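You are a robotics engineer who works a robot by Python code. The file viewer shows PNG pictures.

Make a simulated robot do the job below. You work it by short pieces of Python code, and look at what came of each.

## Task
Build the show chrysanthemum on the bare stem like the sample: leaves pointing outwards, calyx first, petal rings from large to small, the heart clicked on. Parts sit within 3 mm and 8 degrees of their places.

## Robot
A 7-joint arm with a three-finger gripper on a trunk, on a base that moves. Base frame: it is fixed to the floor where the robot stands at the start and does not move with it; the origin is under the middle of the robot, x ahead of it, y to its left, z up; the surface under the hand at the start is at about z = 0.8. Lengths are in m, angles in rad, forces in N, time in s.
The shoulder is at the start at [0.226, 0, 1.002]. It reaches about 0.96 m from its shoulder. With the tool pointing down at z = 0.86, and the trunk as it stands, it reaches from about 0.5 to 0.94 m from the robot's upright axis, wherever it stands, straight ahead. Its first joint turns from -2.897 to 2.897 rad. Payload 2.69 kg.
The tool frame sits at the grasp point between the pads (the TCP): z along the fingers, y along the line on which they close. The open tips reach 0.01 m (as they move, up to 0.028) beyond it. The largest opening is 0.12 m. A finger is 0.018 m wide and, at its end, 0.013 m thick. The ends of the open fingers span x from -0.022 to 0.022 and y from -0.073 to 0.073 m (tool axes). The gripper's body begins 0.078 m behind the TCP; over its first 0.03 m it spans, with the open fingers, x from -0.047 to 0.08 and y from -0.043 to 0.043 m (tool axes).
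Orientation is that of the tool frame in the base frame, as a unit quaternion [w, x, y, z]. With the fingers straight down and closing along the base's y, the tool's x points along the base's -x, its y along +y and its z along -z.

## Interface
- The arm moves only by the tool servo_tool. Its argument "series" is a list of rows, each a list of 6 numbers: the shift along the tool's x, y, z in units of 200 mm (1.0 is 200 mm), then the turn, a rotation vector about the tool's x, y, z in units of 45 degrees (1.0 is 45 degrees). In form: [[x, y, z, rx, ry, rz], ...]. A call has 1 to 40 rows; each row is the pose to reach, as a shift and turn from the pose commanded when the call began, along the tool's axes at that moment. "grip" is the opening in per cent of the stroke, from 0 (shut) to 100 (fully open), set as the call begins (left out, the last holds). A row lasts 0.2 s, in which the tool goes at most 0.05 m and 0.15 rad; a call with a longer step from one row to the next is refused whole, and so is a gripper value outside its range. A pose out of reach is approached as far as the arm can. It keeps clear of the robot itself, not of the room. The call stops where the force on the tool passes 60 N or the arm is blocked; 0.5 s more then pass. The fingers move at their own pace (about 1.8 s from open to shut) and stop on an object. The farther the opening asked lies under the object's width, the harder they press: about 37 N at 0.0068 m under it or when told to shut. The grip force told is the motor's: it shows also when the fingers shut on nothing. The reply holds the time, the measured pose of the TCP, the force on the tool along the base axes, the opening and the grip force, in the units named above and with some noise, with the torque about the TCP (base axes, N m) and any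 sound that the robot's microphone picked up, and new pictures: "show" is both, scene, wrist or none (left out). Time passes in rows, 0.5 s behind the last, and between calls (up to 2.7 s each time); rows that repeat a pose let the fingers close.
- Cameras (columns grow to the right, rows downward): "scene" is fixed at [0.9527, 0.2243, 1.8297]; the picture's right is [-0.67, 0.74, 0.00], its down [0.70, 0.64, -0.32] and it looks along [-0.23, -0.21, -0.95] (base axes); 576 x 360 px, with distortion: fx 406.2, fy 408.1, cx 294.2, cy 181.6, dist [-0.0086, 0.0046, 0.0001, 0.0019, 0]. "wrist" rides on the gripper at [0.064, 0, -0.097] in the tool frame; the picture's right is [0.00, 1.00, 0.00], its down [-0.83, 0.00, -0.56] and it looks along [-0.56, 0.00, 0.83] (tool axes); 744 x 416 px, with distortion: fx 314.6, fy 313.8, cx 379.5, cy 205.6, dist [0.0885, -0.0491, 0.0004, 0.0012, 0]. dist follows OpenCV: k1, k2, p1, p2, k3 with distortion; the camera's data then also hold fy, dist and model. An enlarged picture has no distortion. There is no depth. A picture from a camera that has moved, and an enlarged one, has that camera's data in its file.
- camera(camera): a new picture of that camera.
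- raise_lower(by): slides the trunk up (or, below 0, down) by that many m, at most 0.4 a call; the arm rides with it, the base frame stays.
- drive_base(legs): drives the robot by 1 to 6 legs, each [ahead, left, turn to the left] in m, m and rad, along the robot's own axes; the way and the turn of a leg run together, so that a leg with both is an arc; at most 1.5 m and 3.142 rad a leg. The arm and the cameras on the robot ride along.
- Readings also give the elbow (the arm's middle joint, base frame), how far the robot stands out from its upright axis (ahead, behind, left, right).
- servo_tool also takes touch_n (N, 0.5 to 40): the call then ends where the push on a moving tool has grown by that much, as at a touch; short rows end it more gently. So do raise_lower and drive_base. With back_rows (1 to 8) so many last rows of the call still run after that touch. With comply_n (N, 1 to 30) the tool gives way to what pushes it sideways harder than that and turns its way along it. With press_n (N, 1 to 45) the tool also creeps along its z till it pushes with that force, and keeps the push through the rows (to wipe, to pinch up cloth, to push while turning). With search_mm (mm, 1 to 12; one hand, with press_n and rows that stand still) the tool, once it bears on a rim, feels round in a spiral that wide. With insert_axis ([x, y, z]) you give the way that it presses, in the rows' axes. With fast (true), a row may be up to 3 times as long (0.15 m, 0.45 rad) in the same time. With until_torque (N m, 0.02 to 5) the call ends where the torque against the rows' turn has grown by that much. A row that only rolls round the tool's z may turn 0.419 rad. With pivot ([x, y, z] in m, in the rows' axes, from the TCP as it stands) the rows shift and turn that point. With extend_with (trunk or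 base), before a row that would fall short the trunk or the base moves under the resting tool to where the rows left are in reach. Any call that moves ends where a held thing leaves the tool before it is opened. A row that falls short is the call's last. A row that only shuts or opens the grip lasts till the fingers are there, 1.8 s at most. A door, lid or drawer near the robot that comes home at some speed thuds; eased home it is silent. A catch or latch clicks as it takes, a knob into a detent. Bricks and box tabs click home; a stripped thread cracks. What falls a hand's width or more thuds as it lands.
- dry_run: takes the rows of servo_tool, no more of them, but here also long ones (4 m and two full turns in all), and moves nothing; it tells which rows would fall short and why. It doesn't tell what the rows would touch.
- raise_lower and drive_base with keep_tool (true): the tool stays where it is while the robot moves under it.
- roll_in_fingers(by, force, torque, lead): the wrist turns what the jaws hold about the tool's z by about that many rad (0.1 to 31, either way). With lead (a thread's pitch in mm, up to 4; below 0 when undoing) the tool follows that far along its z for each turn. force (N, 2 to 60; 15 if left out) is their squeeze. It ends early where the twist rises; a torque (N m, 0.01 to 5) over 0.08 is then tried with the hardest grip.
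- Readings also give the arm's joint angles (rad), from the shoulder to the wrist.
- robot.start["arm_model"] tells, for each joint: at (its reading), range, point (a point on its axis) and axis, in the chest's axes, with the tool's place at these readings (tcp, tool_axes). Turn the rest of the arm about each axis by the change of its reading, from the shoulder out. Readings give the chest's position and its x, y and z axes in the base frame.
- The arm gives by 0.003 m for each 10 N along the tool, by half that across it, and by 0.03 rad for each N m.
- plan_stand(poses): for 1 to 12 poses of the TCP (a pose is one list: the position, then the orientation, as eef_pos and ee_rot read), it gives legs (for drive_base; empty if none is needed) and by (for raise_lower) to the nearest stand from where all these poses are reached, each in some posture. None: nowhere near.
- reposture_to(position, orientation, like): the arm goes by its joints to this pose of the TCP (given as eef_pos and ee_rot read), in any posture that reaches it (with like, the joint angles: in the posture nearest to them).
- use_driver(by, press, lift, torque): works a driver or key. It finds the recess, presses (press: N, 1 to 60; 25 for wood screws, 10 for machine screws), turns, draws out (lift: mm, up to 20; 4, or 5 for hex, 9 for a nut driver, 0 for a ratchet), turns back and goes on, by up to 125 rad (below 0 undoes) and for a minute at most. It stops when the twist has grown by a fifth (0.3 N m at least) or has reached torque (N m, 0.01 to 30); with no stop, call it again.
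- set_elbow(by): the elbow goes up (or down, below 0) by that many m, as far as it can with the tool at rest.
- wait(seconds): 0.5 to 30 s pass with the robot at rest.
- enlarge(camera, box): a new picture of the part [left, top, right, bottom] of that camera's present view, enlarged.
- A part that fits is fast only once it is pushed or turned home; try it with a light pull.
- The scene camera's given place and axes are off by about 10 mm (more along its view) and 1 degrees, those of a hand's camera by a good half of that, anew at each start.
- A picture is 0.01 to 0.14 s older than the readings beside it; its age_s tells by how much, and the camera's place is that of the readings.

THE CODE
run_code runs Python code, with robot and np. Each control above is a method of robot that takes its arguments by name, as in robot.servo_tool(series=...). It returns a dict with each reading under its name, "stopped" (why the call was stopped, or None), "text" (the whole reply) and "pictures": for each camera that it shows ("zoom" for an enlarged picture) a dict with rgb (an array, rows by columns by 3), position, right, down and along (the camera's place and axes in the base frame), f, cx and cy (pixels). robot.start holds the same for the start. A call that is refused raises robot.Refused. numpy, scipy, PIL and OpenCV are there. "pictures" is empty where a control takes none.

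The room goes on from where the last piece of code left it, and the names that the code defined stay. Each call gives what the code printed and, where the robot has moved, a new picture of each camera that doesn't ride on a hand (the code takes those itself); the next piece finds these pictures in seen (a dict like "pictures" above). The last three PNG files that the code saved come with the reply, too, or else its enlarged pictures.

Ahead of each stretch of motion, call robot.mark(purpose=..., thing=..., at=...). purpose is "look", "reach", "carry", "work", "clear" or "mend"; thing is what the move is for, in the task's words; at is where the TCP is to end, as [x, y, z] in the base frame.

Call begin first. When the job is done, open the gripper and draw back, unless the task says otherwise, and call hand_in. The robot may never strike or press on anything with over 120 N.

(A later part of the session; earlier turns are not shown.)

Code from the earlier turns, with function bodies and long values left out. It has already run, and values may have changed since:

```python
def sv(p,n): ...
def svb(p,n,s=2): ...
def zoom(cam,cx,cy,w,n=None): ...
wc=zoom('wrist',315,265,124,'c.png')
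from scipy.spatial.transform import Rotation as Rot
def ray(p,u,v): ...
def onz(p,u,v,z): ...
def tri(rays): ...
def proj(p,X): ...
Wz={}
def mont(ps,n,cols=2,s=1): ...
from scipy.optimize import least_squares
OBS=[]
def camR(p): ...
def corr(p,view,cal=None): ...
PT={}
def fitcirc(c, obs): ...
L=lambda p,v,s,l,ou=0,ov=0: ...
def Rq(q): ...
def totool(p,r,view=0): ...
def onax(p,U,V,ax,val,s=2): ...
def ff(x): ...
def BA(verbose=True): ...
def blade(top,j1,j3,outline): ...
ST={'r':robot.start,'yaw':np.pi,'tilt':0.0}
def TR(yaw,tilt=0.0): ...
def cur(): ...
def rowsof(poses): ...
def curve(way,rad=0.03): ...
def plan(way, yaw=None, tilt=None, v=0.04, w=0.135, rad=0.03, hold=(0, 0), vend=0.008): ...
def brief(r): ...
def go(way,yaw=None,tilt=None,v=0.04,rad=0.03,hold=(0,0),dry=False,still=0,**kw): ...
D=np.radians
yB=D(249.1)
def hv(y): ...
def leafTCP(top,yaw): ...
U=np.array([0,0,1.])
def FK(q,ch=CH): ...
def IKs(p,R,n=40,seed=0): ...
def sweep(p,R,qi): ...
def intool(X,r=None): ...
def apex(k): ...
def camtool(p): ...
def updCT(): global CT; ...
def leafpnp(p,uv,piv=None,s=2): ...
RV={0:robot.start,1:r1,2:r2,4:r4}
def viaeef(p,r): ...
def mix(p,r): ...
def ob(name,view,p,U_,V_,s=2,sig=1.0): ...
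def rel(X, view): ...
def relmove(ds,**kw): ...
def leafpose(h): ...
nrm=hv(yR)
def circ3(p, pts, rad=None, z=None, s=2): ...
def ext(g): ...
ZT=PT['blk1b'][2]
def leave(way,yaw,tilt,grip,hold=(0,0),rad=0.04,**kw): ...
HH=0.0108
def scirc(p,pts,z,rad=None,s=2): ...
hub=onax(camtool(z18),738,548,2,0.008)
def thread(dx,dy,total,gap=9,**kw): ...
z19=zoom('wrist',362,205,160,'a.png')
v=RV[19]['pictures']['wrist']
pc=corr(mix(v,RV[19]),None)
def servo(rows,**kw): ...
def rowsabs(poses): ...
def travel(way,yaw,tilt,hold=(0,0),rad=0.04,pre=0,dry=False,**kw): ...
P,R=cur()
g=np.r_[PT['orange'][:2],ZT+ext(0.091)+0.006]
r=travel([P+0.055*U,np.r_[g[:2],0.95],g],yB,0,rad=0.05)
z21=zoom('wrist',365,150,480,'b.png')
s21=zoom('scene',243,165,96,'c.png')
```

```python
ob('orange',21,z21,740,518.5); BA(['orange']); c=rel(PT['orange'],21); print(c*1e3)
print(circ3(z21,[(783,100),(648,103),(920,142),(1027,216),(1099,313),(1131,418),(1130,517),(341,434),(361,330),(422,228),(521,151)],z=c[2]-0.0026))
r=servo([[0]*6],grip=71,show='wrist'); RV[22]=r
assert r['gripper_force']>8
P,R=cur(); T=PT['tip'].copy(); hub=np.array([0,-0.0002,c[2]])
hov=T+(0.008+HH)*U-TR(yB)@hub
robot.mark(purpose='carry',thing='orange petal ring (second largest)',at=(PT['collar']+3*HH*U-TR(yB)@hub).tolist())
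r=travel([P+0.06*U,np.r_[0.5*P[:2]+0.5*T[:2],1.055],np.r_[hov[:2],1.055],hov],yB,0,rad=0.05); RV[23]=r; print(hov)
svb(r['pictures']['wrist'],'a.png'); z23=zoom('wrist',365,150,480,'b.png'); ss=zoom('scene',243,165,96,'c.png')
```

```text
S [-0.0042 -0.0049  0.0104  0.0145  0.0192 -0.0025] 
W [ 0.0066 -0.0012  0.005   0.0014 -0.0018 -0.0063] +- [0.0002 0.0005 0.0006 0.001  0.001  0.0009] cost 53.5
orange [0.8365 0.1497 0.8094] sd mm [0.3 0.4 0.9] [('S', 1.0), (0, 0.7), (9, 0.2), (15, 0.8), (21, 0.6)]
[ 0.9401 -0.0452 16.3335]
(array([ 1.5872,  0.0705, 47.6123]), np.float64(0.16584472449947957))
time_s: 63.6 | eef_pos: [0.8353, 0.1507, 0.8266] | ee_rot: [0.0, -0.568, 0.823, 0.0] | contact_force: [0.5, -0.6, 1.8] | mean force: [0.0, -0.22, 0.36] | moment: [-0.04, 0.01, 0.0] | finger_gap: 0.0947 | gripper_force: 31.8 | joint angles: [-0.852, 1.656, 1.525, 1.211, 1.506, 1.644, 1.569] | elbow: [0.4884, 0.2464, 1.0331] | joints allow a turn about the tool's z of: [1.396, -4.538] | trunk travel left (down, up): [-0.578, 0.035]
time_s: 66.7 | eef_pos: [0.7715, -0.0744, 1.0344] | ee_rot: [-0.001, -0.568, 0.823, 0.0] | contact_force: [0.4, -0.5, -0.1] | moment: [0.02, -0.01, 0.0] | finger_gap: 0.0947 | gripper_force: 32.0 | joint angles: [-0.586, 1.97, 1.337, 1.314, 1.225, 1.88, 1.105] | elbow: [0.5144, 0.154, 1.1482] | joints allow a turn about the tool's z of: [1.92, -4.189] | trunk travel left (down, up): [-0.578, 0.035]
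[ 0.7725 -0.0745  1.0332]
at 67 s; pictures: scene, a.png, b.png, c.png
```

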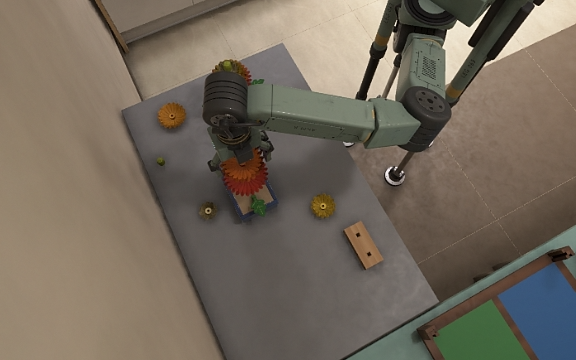

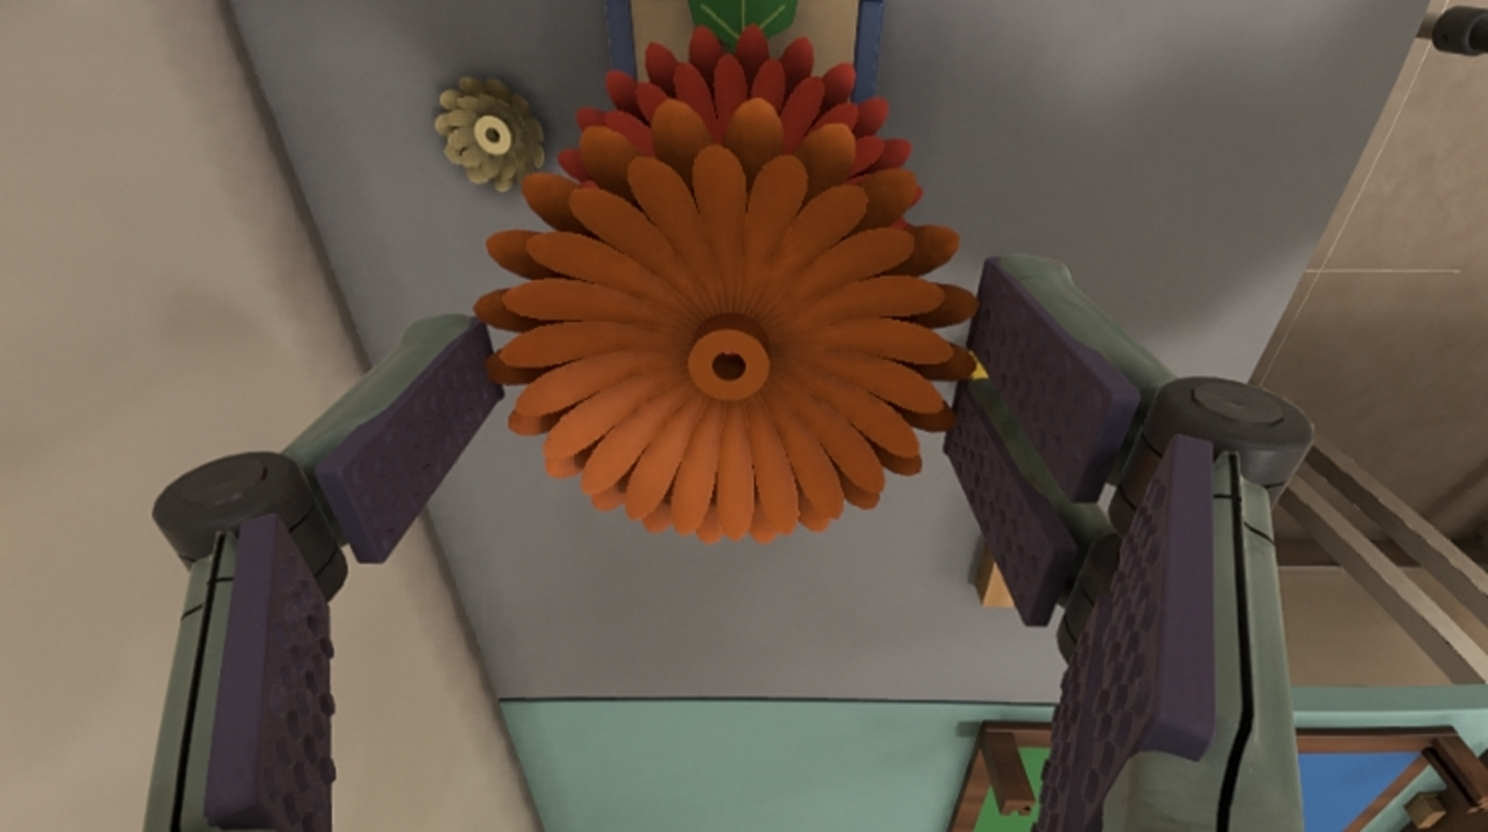

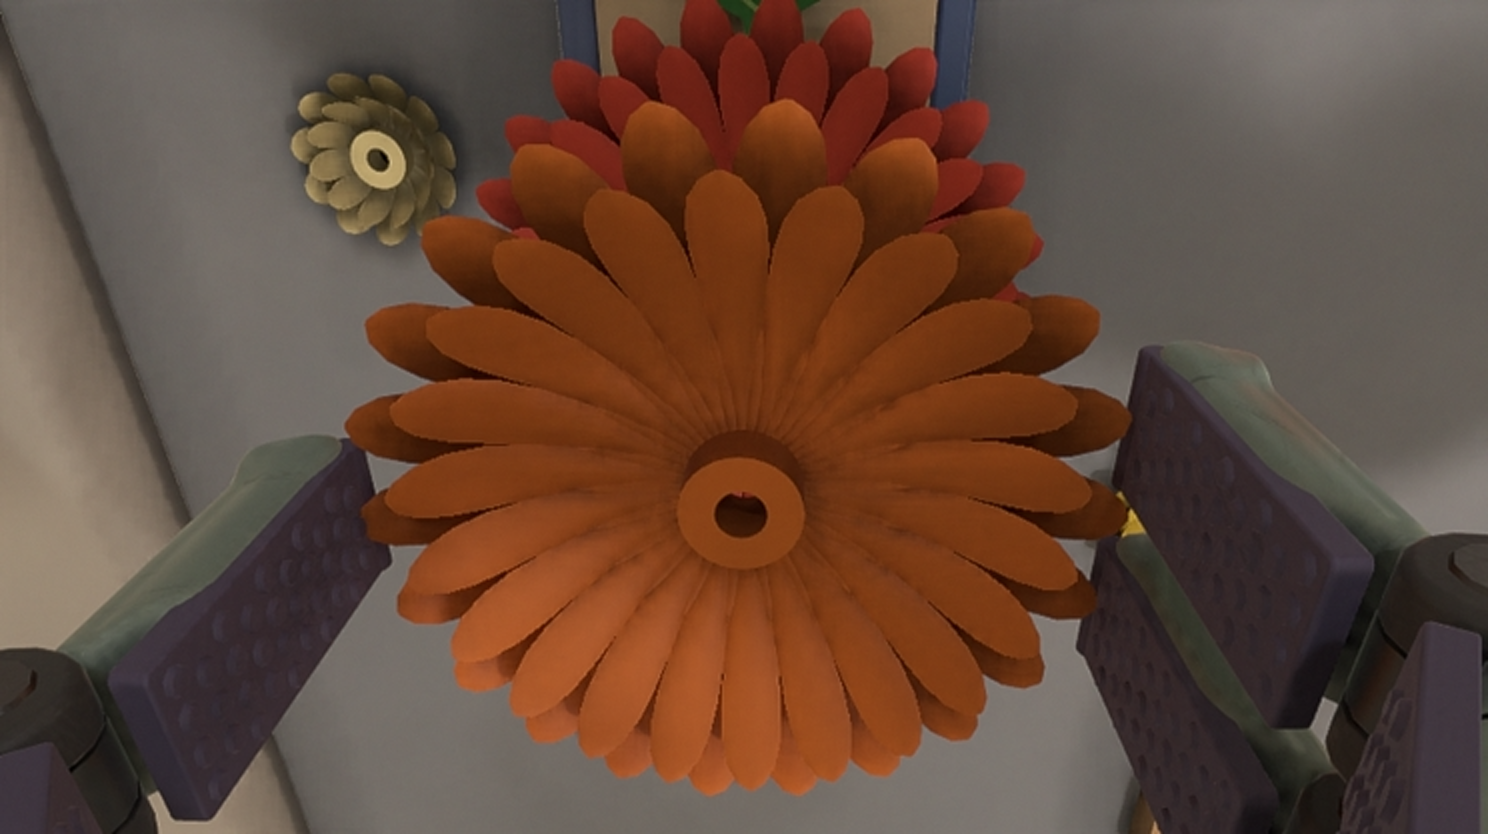

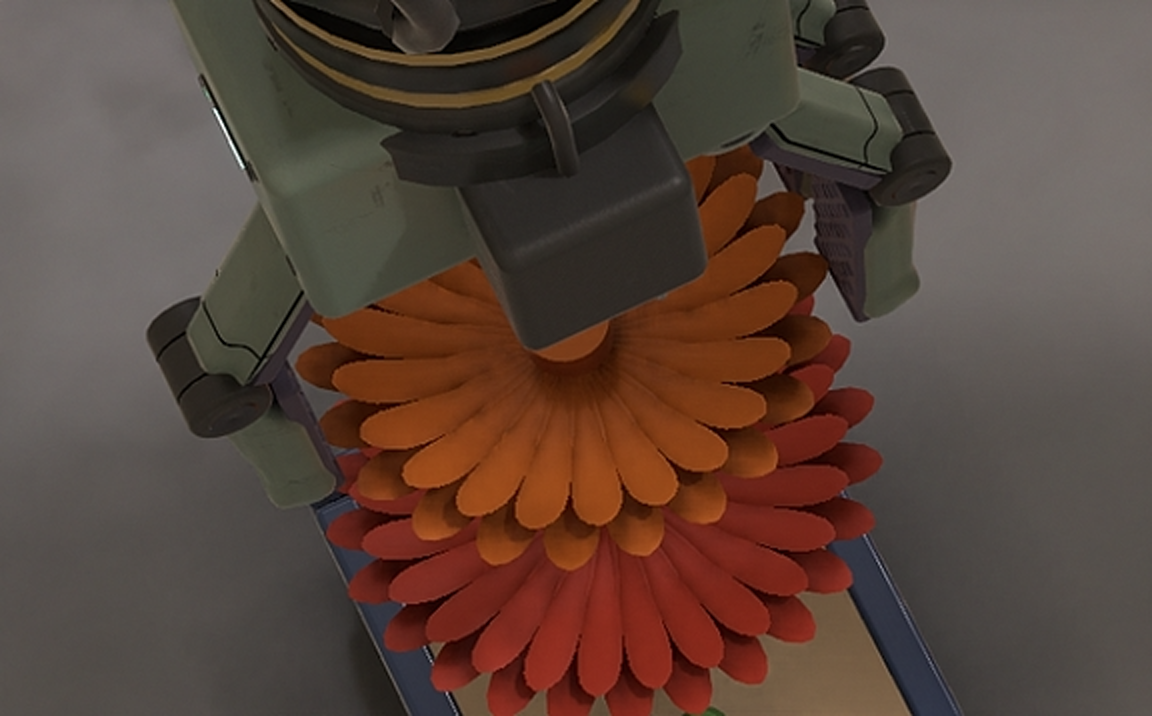

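```python
P,R=cur()
cc=circ3(z23,[(785,98),(651,100),(922,141),(1028,216),(1099,313),(1131,418),(1128,516),(346,427),(366,324),(427,223),(526,147),(797,795),(710,794),(1040,680),(458,686)],rad=0.0475); print(cc)
hub=onax(camtool(z23),741,514.5,2,0.0171); print(hub)
scirc(ss,[(828,274),(831,343),(813,409),(772,471),(715,521),(645,557),(569,570),(491,564),(420,537),(360,493),(319,434),(296,366)],P[2]-0.0145,0.0475)
scirc(s21,[(882,463),(875,522),(852,583),(320,474),(327,535),(349,594),(331,411),(636,211),(572,211),(850,341),(762,678),(437,685)],0.9447-0.0023,0.0539)
ob('pale',23,z23,378,159); ob('Bj1',23,RV[23]['pictures']['wrist'],743,43,2,1.5)
BA(['tip']); print('wrist',R@(rel(PT['tip'],23)-hub)*1e3,'reading',(PT['tip']-P-R@hub)*1e3)
```

```text
(array([ 1.7816,  0.1555, 14.2836]), np.float64(0.19931808325447664))
[0.0012 0.0001 0.0171]
scene: tip - centre [ 0.3232 -0.5832] r 47.54227045937312 res 0.22631348091957382
scene: tip - centre [0.6042 0.4519] r 53.77983341944485 res 0.4326005919516665
S [-0.0042 -0.005   0.0103  0.0145  0.0192 -0.0025] 
W [ 0.0066 -0.0012  0.0049  0.0012 -0.0018 -0.0063] +- [0.0002 0.0005 0.0007 0.001  0.001  0.0009] cost 54.0
tip [ 0.7727 -0.0746  0.9981] sd mm [0.3 0.3 0.9] [('S', 0.1), (0, 1.5), (19, 0.2)]
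wrist [  0.852    0.0054 -18.6131] reading [  1.7297   0.9003 -19.1812]
at 67 s; pictures: none, as the robot has not moved
```

```python
def thread(dx,dy,total,gap=8,tn=4.5,**kw):
    zs=[gap,gap+3,gap+7]; zs+=list(np.linspace(gap+7,total-6,max(2,int((total-13-gap)/9)+2))[1:]) if total-6>gap+8 else []
    zs+=[total-3,total-1,total]
    return relmove([(0.65*dx,0.65*dy,-2),(dx,dy,-gap+3.5)]+[(dx,dy,-z) for z in zs],touch_n=tn,show='wrist',**kw)
r=thread(1.0,0.2,61); RV[24]=r
P,R=cur(); print((P+R@hub-PT['collar'])*1e3)
svb(r['pictures']['wrist'],'a.png'); sa=zoom('scene',172,116,96); svb(sa,'b.png',3)
```

```text
time_s: 70.1 | eef_pos: [0.7732, -0.0752, 0.9732] | ee_rot: [0.0, -0.568, 0.823, 0.0] | contact_force: [-0.1, 0.1, 1.7] | moment: [0.0, -0.01, 0.02] | finger_gap: 0.0947 | gripper_force: 31.7 | joint angles: [-0.625, 1.888, 1.384, 1.428, 1.274, 1.791, 1.066] | elbow: [0.5242, 0.169, 1.1194] | joints allow a turn about the tool's z of: [1.92, -4.189] | trunk travel left (down, up): [-0.578, 0.035]
[-0.0443 -1.7603 33.0497]
at 70 s; pictures: scene, a.png, b.png
```

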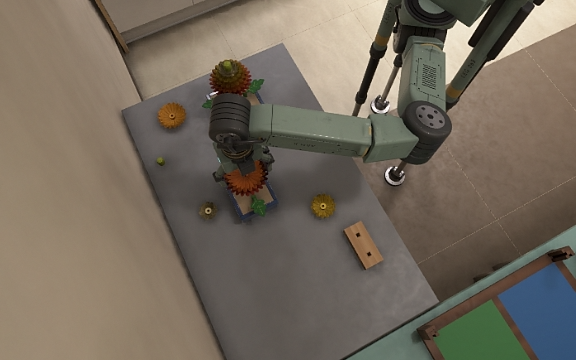

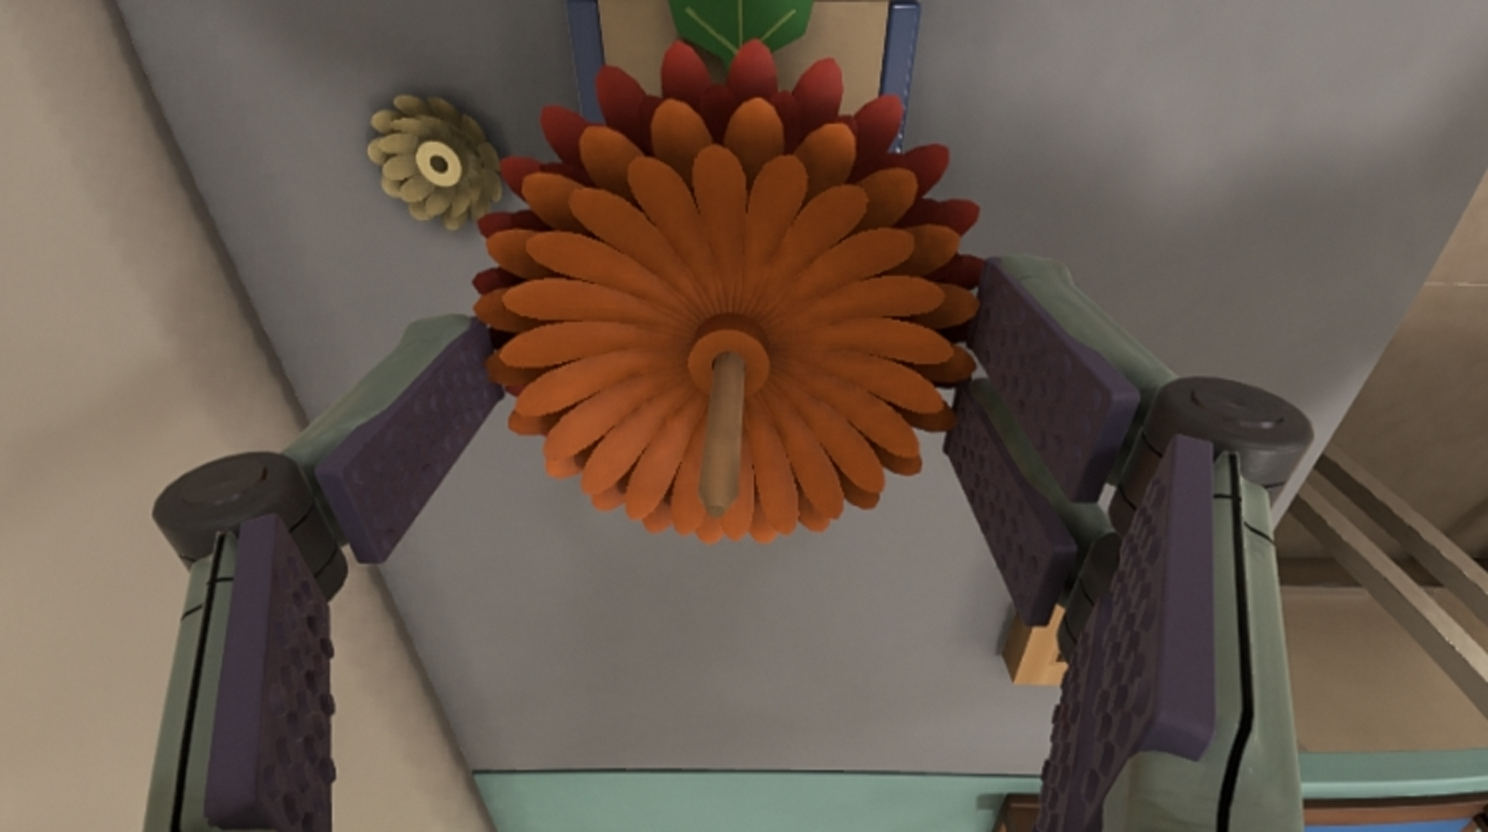

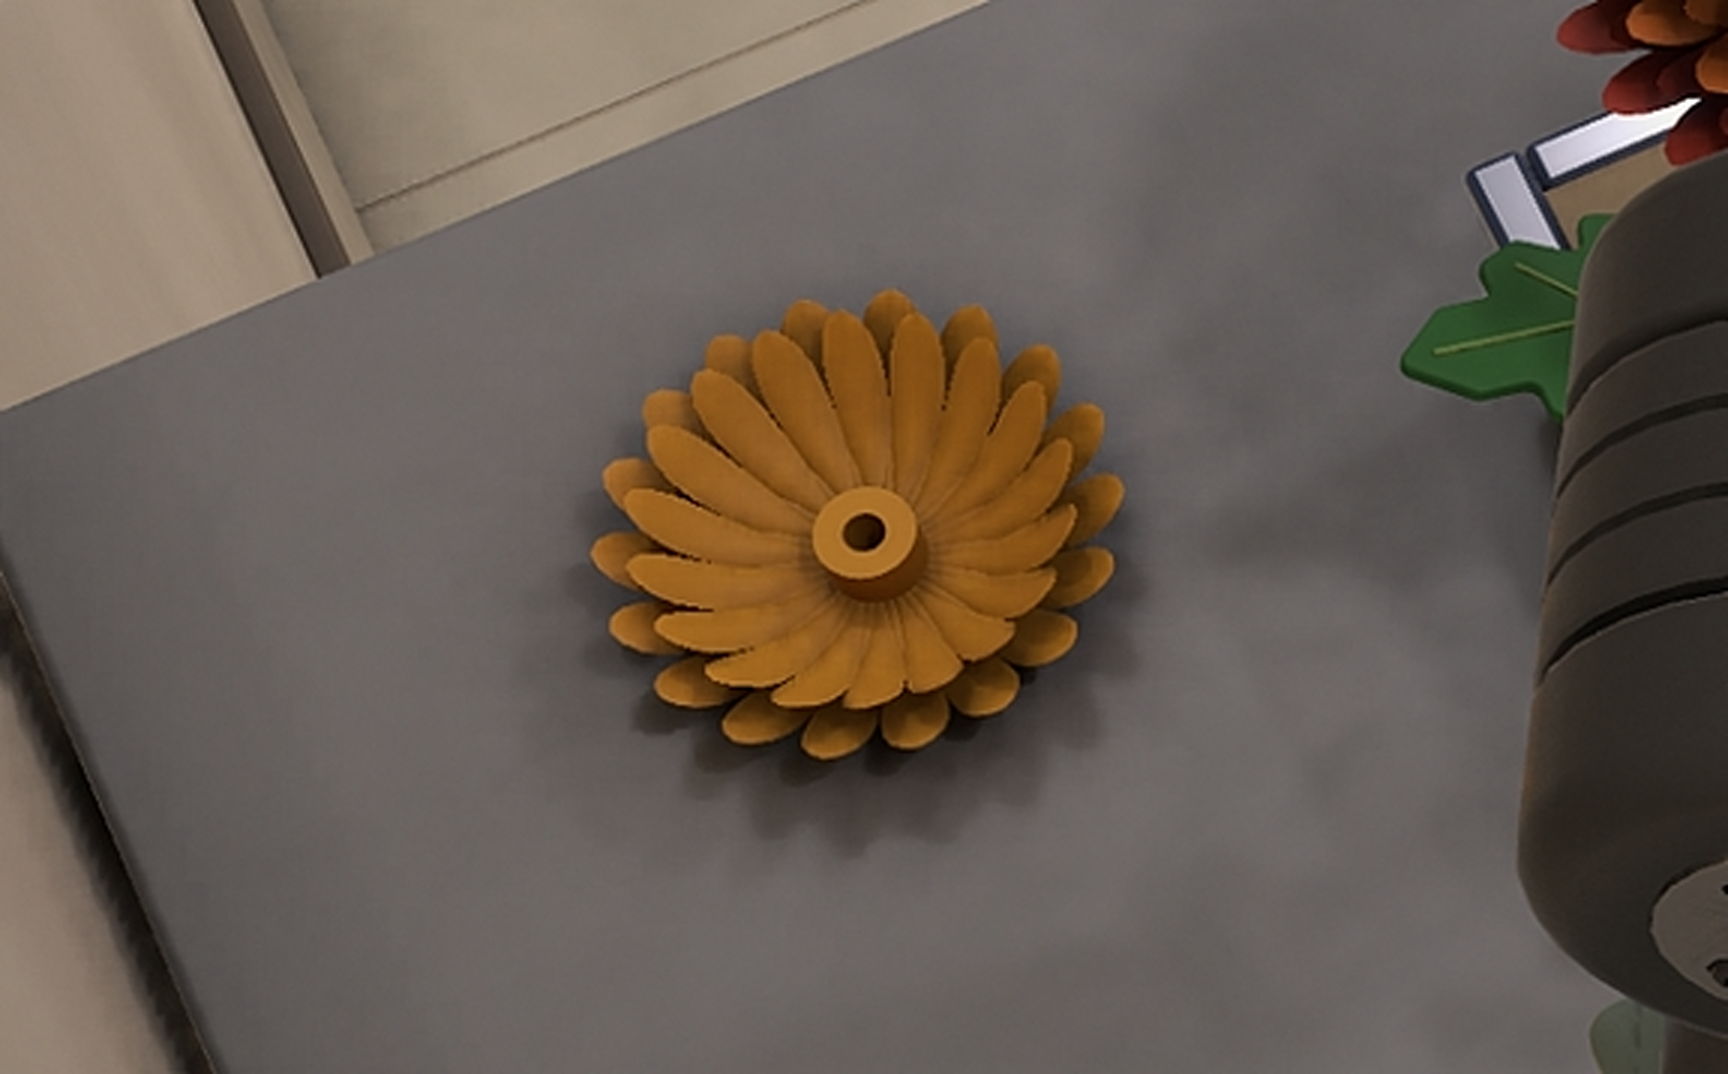

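```python
def phase(p,view,c,pts,dz,s):
    pc=corr(p if view=='S' else mix(p,RV[view]),view); X=np.array([onax(pc,u,v,2,c[2]+dz,s)[:2] for u,v in pts])-c[:2]
    an=np.degrees(np.arctan2(X[:,1],X[:,0]))%360; print('r',(np.linalg.norm(X,axis=1)*1e3).round(1)); print('ang',np.sort(an).round(1)); return an
tipsA=[(892,290),(975,305),(1046,346),(1099,408),(1123,483),(1113,561),(1075,635),(1005,705),(920,747),(820,758),(728,738),(656,692),(609,625),(591,549),(604,468),(648,395),(716,337),(800,300)]
print(fitcirc(PT['amber'],L(sa,'S',3,tipsA)))
print(fitcirc(PT['amber'],L(sa,'S',3,[(838,311),(915,314),(982,338),(1037,381),(1067,438),(1074,506),(1055,570),(766,331),(700,370),(650,428),(626,494),(628,565),(656,625),(706,673),(772,701)])))
an=phase(sa,'S',PT['amber'],tipsA,0.0045,3); n=18; print(np.degrees(np.angle(np.exp(1j*n*D(an)).mean()))/n)
an=phase(Wz['yellow'],0,PT['yellow'],[(552,163),(546,224),(528,110),(478,76),(413,70),(382,357),(313,354),(264,326),(232,277),(231,222),(256,168)],0.0048,1); n=15; print(np.degrees(np.angle(np.exp(1j*n*D(an)).mean()))/n)
an=phase(wc,0,PT['pale'],[(1278,508),(925,515),(1118,645),(1268,575),(955,581),(1208,625),(1025,628),(949,447)],0.003,2); n=12; print(np.degrees(np.angle(np.exp(1j*n*D(an)).mean()))/n)
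def segd(X,A,B):
    t=np.clip((X-A)@(B-A)/((B-A)@(B-A)),0,1); return A+t*(B-A)-X
def clear(p,R,ezs=(1.04,1.08,1.12,1.15)):
    for ez in ezs:
        def f(q):
            P,Rr,pts=FK(q); return np.r_[P-p,0.2*Rot.from_matrix(Rr@R.T).as_rotvec(),0.02*(pts[3,2]-ez)]
        q=least_squares(f,np.array(ST['r']['joint angles'])).x; pts=FK(q)[2]; A=pts[4]+(pts[4]-pts[5])*0.45
        print(ez,'sample',(segd(PT['sheart'],A,pts[5])*1e3).round(),'stem',(segd(PT['tip'],A,pts[5])*1e3).round(),'wrist n',round(pts[5]@nrm,3),q.round(2))
for k in ['amber','pale','heart']:
    print(k); clear(np.r_[PT[k][:2],0.832],TR(yB))
```

```text
r 40.8  dz 4.2  res [-0.1 -0.  -0.2 -0.1  0.1 -0.3 -0.5 -0.1  0.4  0.2  0.2  0.1 -0.1  0.1  0.2  0.1 -0.   0. ]
r 34.6  dz 8.8  res [-0.  -0.2 -0.1  0.2 -0.  -0.1 -0.3 -0.1  0.1  0.2  0.   0.  -0.   0.1  0.2]
r [40.5 40.7 40.5 40.7 41.  40.7 40.5 40.9 41.4 41.2 41.1 41.  40.7 40.8 40.9 40.7 40.6 40.6]
ang [ 19.3  40.   61.1  81.1 103.  122.4 141.6 161.4 181.6 201.1 220.2 240.5 260.5 280.3 300.1 320.  339.5 359.5]
0.7246759201227724
r [32.6 32.3 32.7 32.8 32.4 32.5 32.8 32.6 32.9 32.7 31.9]
ang [ 10.1  89.3 113.6 137.9 161.9 185.1 249.3 271.2 293.8 319.5 343.5]
-11.979576514391285
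r [23.8 23.7 23.8 24.  23.6 23.8 23.7 23.8]
ang [  2.3  34.5  66.   97.1 235.2 267.8 299.4 330.6]
1.6645658598073185
amber
1.04 sample [74. 38. 45.] stem [-132.  -58.   50.] wrist n 0.849 [0.12 1.68 1.56 1.01 1.49 1.64 0.8 ]
1.08 sample [72. 31. 67.] stem [-134.  -73.   87.] wrist n 0.849 [0.14 1.81 1.81 1.01 1.24 1.5  0.83]
1.12 sample [67. 18. 87.] stem [-135. -108.  119.] wrist n 0.849 [0.2  1.95 2.11 1.01 0.95 1.37 0.9 ]
1.15 sample [ 59.   3. 102.] stem [-134. -152.  134.] wrist n 0.849 [0.3  2.07 2.41 1.01 0.66 1.26 1.  ]
pale
1.04 sample [177. 229.  49.] stem [17. 28. 61.] wrist n 0.866 [-0.31  1.68  1.56  0.98  1.49  1.64  1.27]
1.08 sample [174. 227.  64.] stem [22. 20. 77.] wrist n 0.866 [-0.3   1.81  1.82  0.98  1.23  1.5   1.3 ]
1.12 sample [162. 224.  82.] stem [27.  7. 89.] wrist n 0.866 [-0.23  1.96  2.14  0.98  0.92  1.37  1.37]
1.15 sample [142. 219. 100.] stem [31. -7. 97.] wrist n 0.866 [-0.12  2.07  2.48  0.98  0.6   1.26  1.49]
heart
1.04 sample [ 75. 103.  43.] stem [ -81. -101.   56.] wrist n 0.926 [0.25 1.69 1.7  0.4  1.41 1.63 1.29]
1.08 sample [43. 69. 82.] stem [ -65. -158.   89.] wrist n 0.926 [ 0.45  1.86  3.14  0.4  -0.    1.46  1.49]
1.12 sample [43. 69. 83.] stem [ -65. -158.   90.] wrist n 0.925 [ 0.45  1.87  3.14  0.41 -0.    1.46  1.49]
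1.15 sample [44. 69. 83.] stem [ -65. -158.   90.] wrist n 0.925 [ 0.45  1.87  3.14  0.41 -0.    1.46  1.49]
at 70 s; pictures: none, as the robot has not moved
```

```python
P,R=cur(); g=PT['amber']+(0.0042-0.0055+ext(0.081))*U; print(g); yM=D(260.7)
robot.mark(purpose='clear',thing='orange petal ring (second largest)',at=P.tolist())
servo([[0]*6],grip=86)
robot.mark(purpose='reach',thing='amber petal ring (middle size)',at=g.tolist())
r=travel([P+0.055*U,np.r_[g[:2]+[0.01,0],0.96],g],yM,0,rad=0.05,hold=(0.04,0.08)); RV[25]=r
svb(r['pictures']['wrist'],'a.png'); z25=zoom('wrist',365,160,420,'b.png'); s25=zoom('scene',243,168,96,'c.png'); print(intool(PT['amber'])*1e3)
```

```text
[ 0.7598 -0.3902  0.8315]
time_s: 70.9 | eef_pos: [0.7738, -0.0743, 0.9726] | ee_rot: [0.0, -0.568, 0.823, 0.0] | contact_force: [-0.5, 0.3, 1.0] | mean force: [-0.05, -0.05, 0.32] | moment: [-0.01, 0.01, -0.01] | finger_gap: 0.1034 | gripper_force: 0.1 | joint angles: [-0.625, 1.887, 1.384, 1.431, 1.276, 1.789, 1.065] | elbow: [0.5246, 0.1706, 1.1229] | joints allow a turn about the tool's z of: [1.92, -4.189] | trunk travel left (down, up): [-0.578, 0.035]
time_s: 74.3 | eef_pos: [0.7605, -0.3904, 0.8324] | ee_rot: [-0.001, -0.647, 0.762, 0.001] | contact_force: [0.9, 0.5, 0.0] | moment: [-0.01, 0.02, 0.02] | finger_gap: 0.1034 | gripper_force: 0.1 | joint angles: [0.127, 1.724, 1.646, 1.004, 1.4, 1.592, 0.604] | elbow: [0.5766, -0.0803, 1.0542] | joints allow a turn about the tool's z of: [2.269, -3.665] | trunk travel left (down, up): [-0.578, 0.035]
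[-0.114   0.6516 22.9264]
at 74 s; pictures: scene, a.png, b.png, c.png
```

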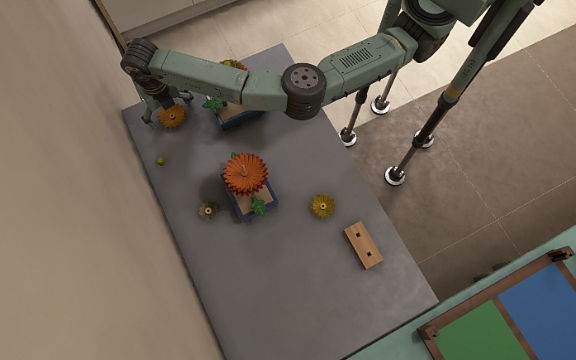

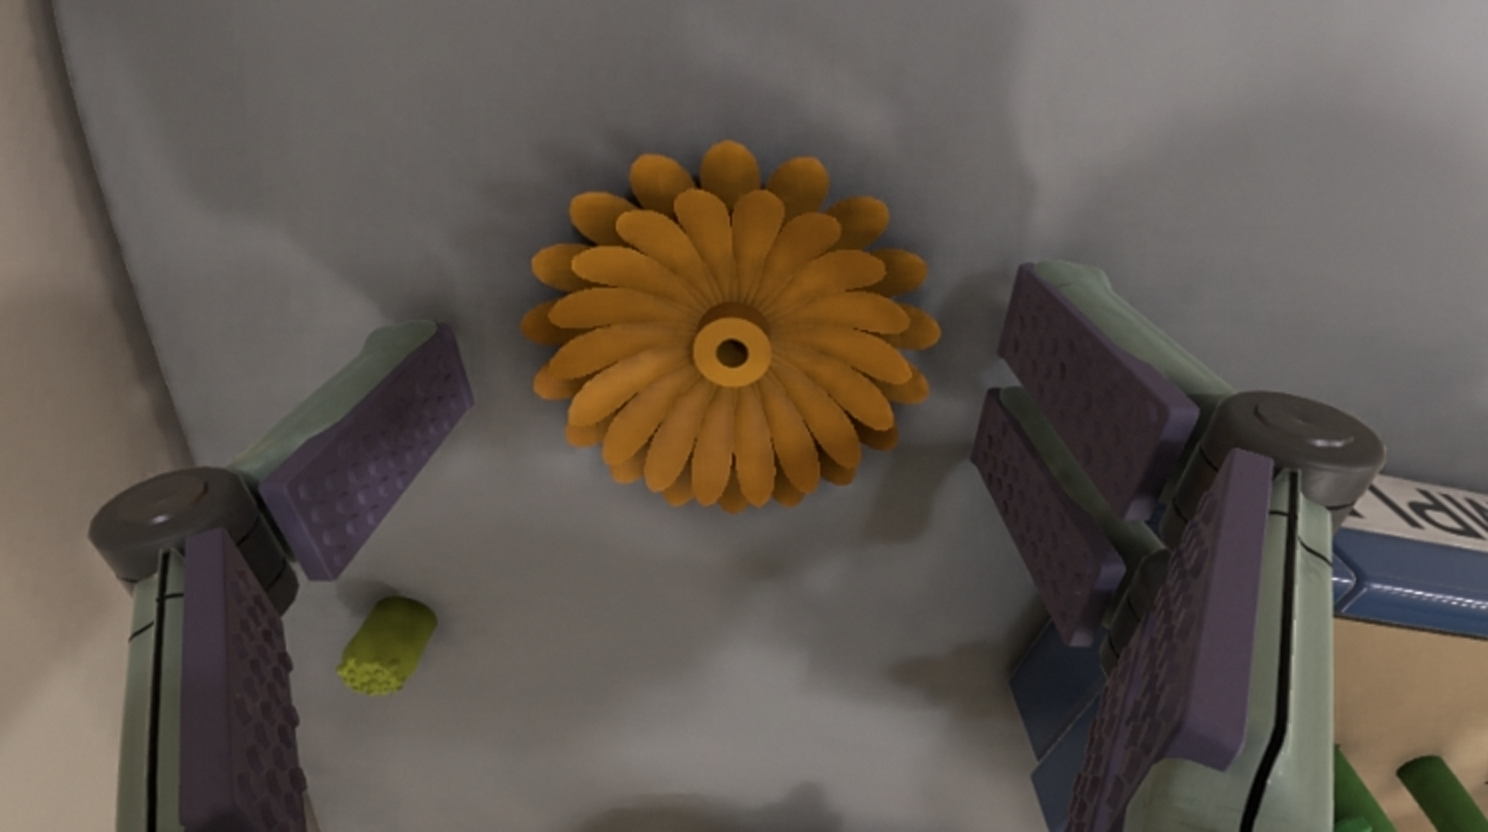

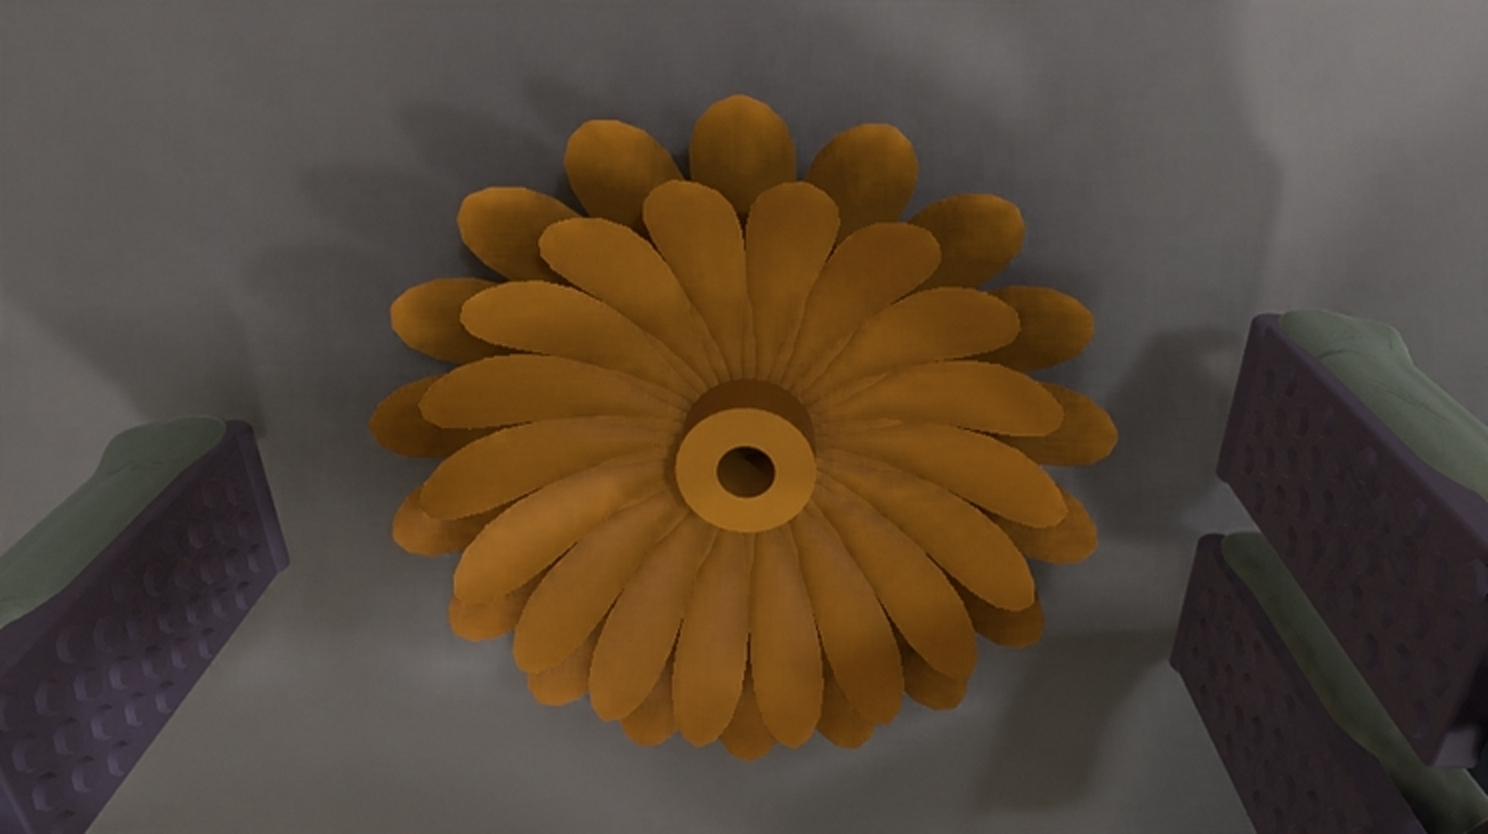

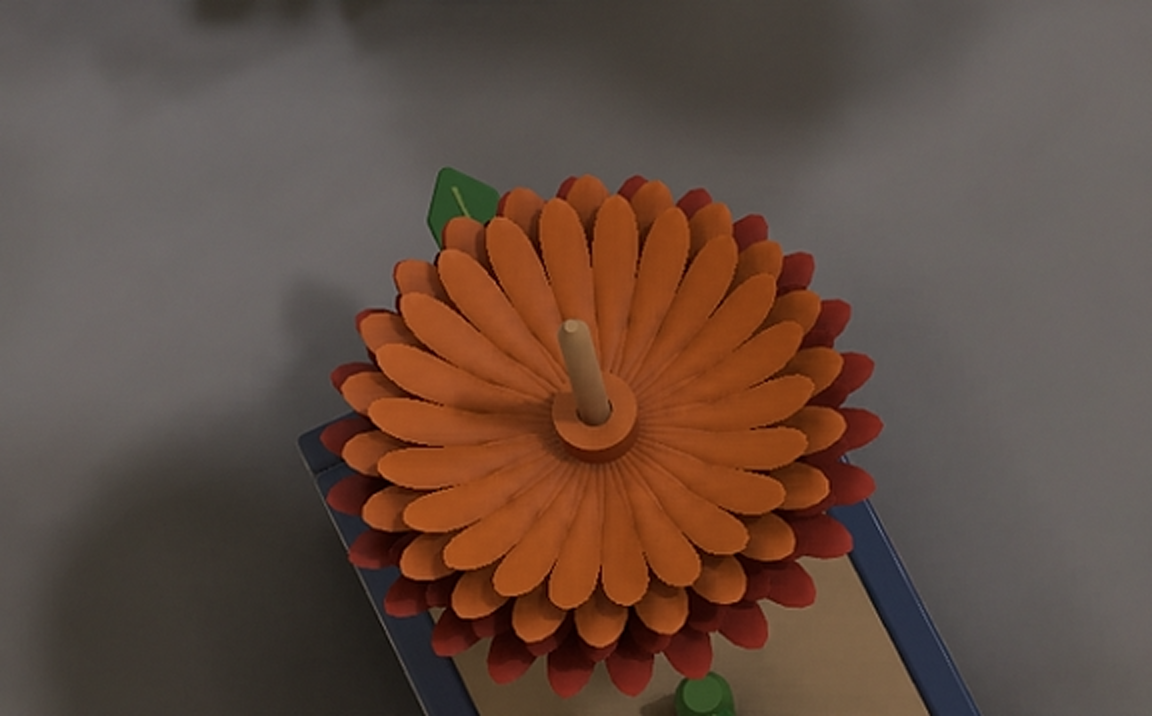

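```python
zh=zoom('wrist',194,322,124,'a.png')
ob('amber',25,z25,745.5,472); BA(['amber']); c=rel(PT['amber'],25); print(c*1e3)
cc=circ3(z25,[(739,95),(594,120),(885,125),(465,197),(1015,205),(391,310),(1093,320),(369,426),(1117,434),(393,536),(1098,545),(750,760)],rad=0.0408); print(cc)
dz=float(np.clip(17.8-cc[0][2],-1.5,0.5))
r=relmove([(0,0,dz)]*3,grip=62,show='wrist'); RV[26]=r
assert r['gripper_force']>8
P,R=cur(); T=PT['tip'].copy(); hub=np.array([c[0],0,0.022])
hov=T+(0.008+HH)*U-TR(yM)@hub
robot.mark(purpose='carry',thing='amber petal ring (middle size)',at=(PT['collar']+4*HH*U-TR(yM)@hub).tolist())
r=travel([P+0.08*U,np.r_[0.45*P[:2]+0.55*T[:2]+[0.012,0],1.06],np.r_[hov[:2],1.06],hov],yM,0,rad=0.05); RV[27]=r; print(hov)
z27=zoom('wrist',365,135,480,'b.png'); ss=zoom('scene',243,165,96,'c.png')
```

```text
S [-0.0038 -0.0047  0.0101  0.0147  0.0188 -0.0024] 
W [ 0.0066 -0.0012  0.0049  0.0013 -0.0018 -0.0063] +- [0.0002 0.0005 0.0007 0.001  0.0009 0.0008] cost 54.3
amber [ 0.7597 -0.3907  0.8094] sd mm [0.4 0.5 0.9] [('S', 0.4), (25, 0.2)]
[ 1.1388  0.4476 22.274 ]
(array([ 1.6113,  0.5291, 17.7592]), np.float64(0.12378072216666369))
time_s: 75.7 | eef_pos: [0.76, -0.3902, 0.8327] | ee_rot: [-0.001, -0.647, 0.762, 0.0] | contact_force: [0.3, 0.4, 0.2] | mean force: [0.1, 0.06, 0.1] | moment: [-0.01, -0.01, -0.03] | finger_gap: 0.08 | gripper_force: 22.0 | joint angles: [0.126, 1.726, 1.646, 1.007, 1.4, 1.592, 0.602] | elbow: [0.5766, -0.0803, 1.0542] | joints allow a turn about the tool's z of: [2.269, -3.665] | trunk travel left (down, up): [-0.578, 0.035]
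time_s: 79.1 | eef_pos: [0.7724, -0.0736, 1.0384] | ee_rot: [-0.001, -0.647, 0.762, 0.001] | contact_force: [-0.4, -0.2, -0.7] | moment: [0.03, -0.02, -0.03] | finger_gap: 0.08 | gripper_force: 21.5 | joint angles: [-0.586, 1.983, 1.346, 1.304, 1.215, 1.88, 0.911] | elbow: [0.5177, 0.1502, 1.1528] | joints allow a turn about the tool's z of: [2.094, -4.014] | trunk travel left (down, up): [-0.578, 0.035]
[ 0.7729 -0.0735  1.0389]
at 79 s; pictures: scene, a.png, b.png, c.png
```

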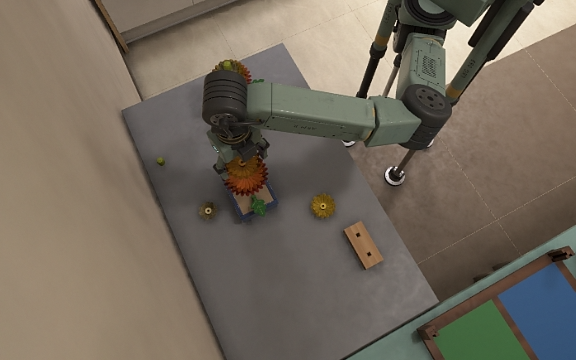

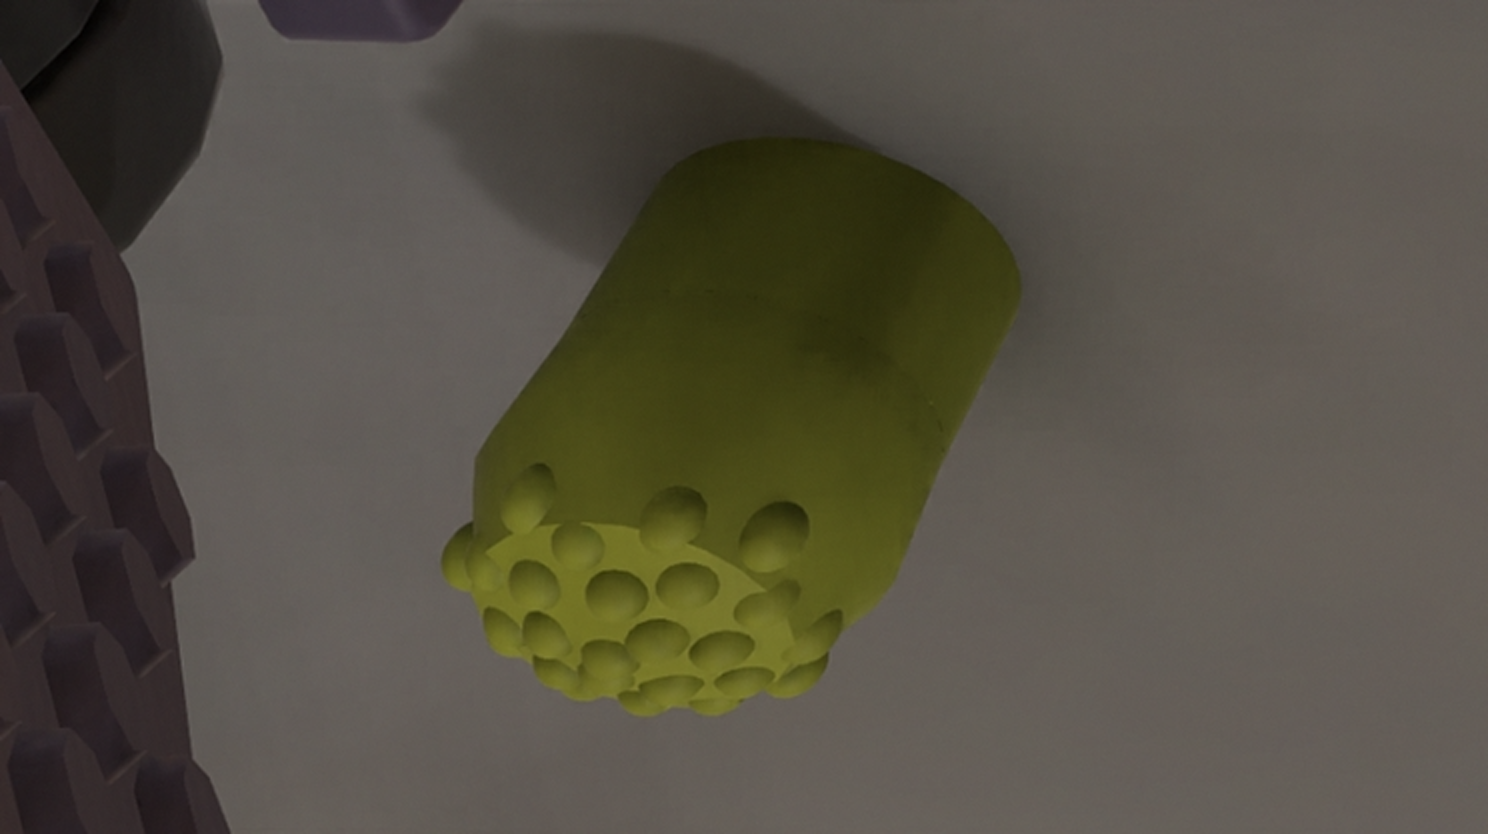

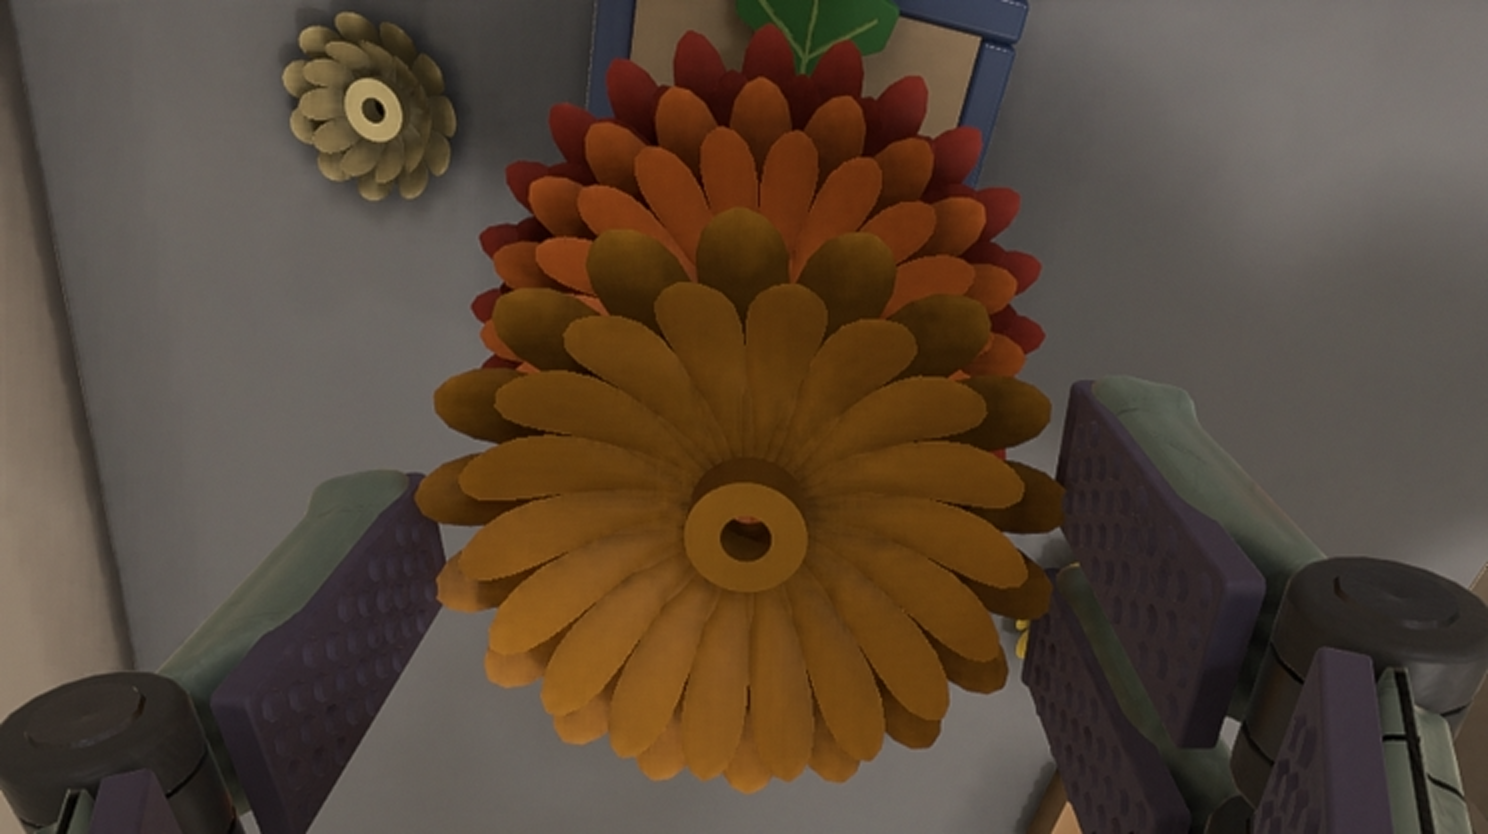

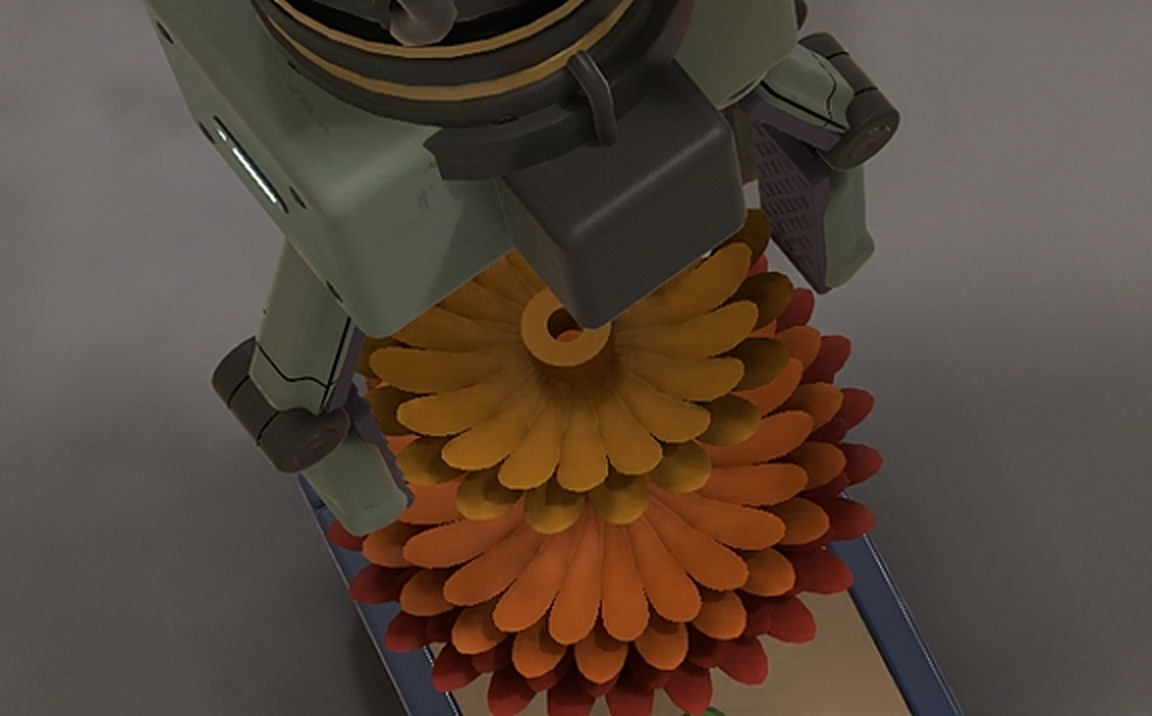

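```python
P,R=cur()
cc=circ3(z27,[(740,207),(612,229),(867,234),(499,296),(983,304),(434,394),(1051,404),(416,496),(436,592),(749,793)],rad=0.0408); print(cc)
hub=onax(camtool(z27),745.5,538.5,2,0.0222); print(hub)
print('scene',(PT['tip']-onax(corr(ss,'S'),565.5,325,2,P[2]-0.0222))*1e3)
ob('pale',27,z27,373,110); ob('Bj1',27,z27,805,60,2,2); ob('s1',27,z27,982,37,2,2)
BA(['tip']); print('wrist',R@(rel(PT['tip'],27)-hub)*1e3,'reading',(PT['tip']-P-R@hub)*1e3)
sy=zoom('scene',323,206,96); sp=zoom('scene',208,210.5,96)
mont([sy['rgb'][79:279,188:388],sp['rgb'][79:279,188:388]],'a.png',2,4)
```

```text
(array([ 1.7251,  0.5246, 18.1574]), np.float64(0.20792959786674475))
[0.0016 0.0004 0.0222]
scene [  0.4011  -0.5702 -18.0778]
S [-0.0038 -0.0047  0.0101  0.0147  0.0188 -0.0024] 
W [ 0.0066 -0.0012  0.0049  0.0012 -0.0018 -0.0063] +- [0.0002 0.0005 0.0007 0.0009 0.0009 0.0008] cost 54.8
tip [ 0.7727 -0.0746  0.9981] sd mm [0.3 0.3 0.9] [('S', 0.2), (0, 1.5), (19, 0.2)]
wrist [  0.6285  -0.3893 -17.3438] reading [  1.0573   0.4443 -18.059 ]
a.png cell 800 800
at 79 s; pictures: a.png
```

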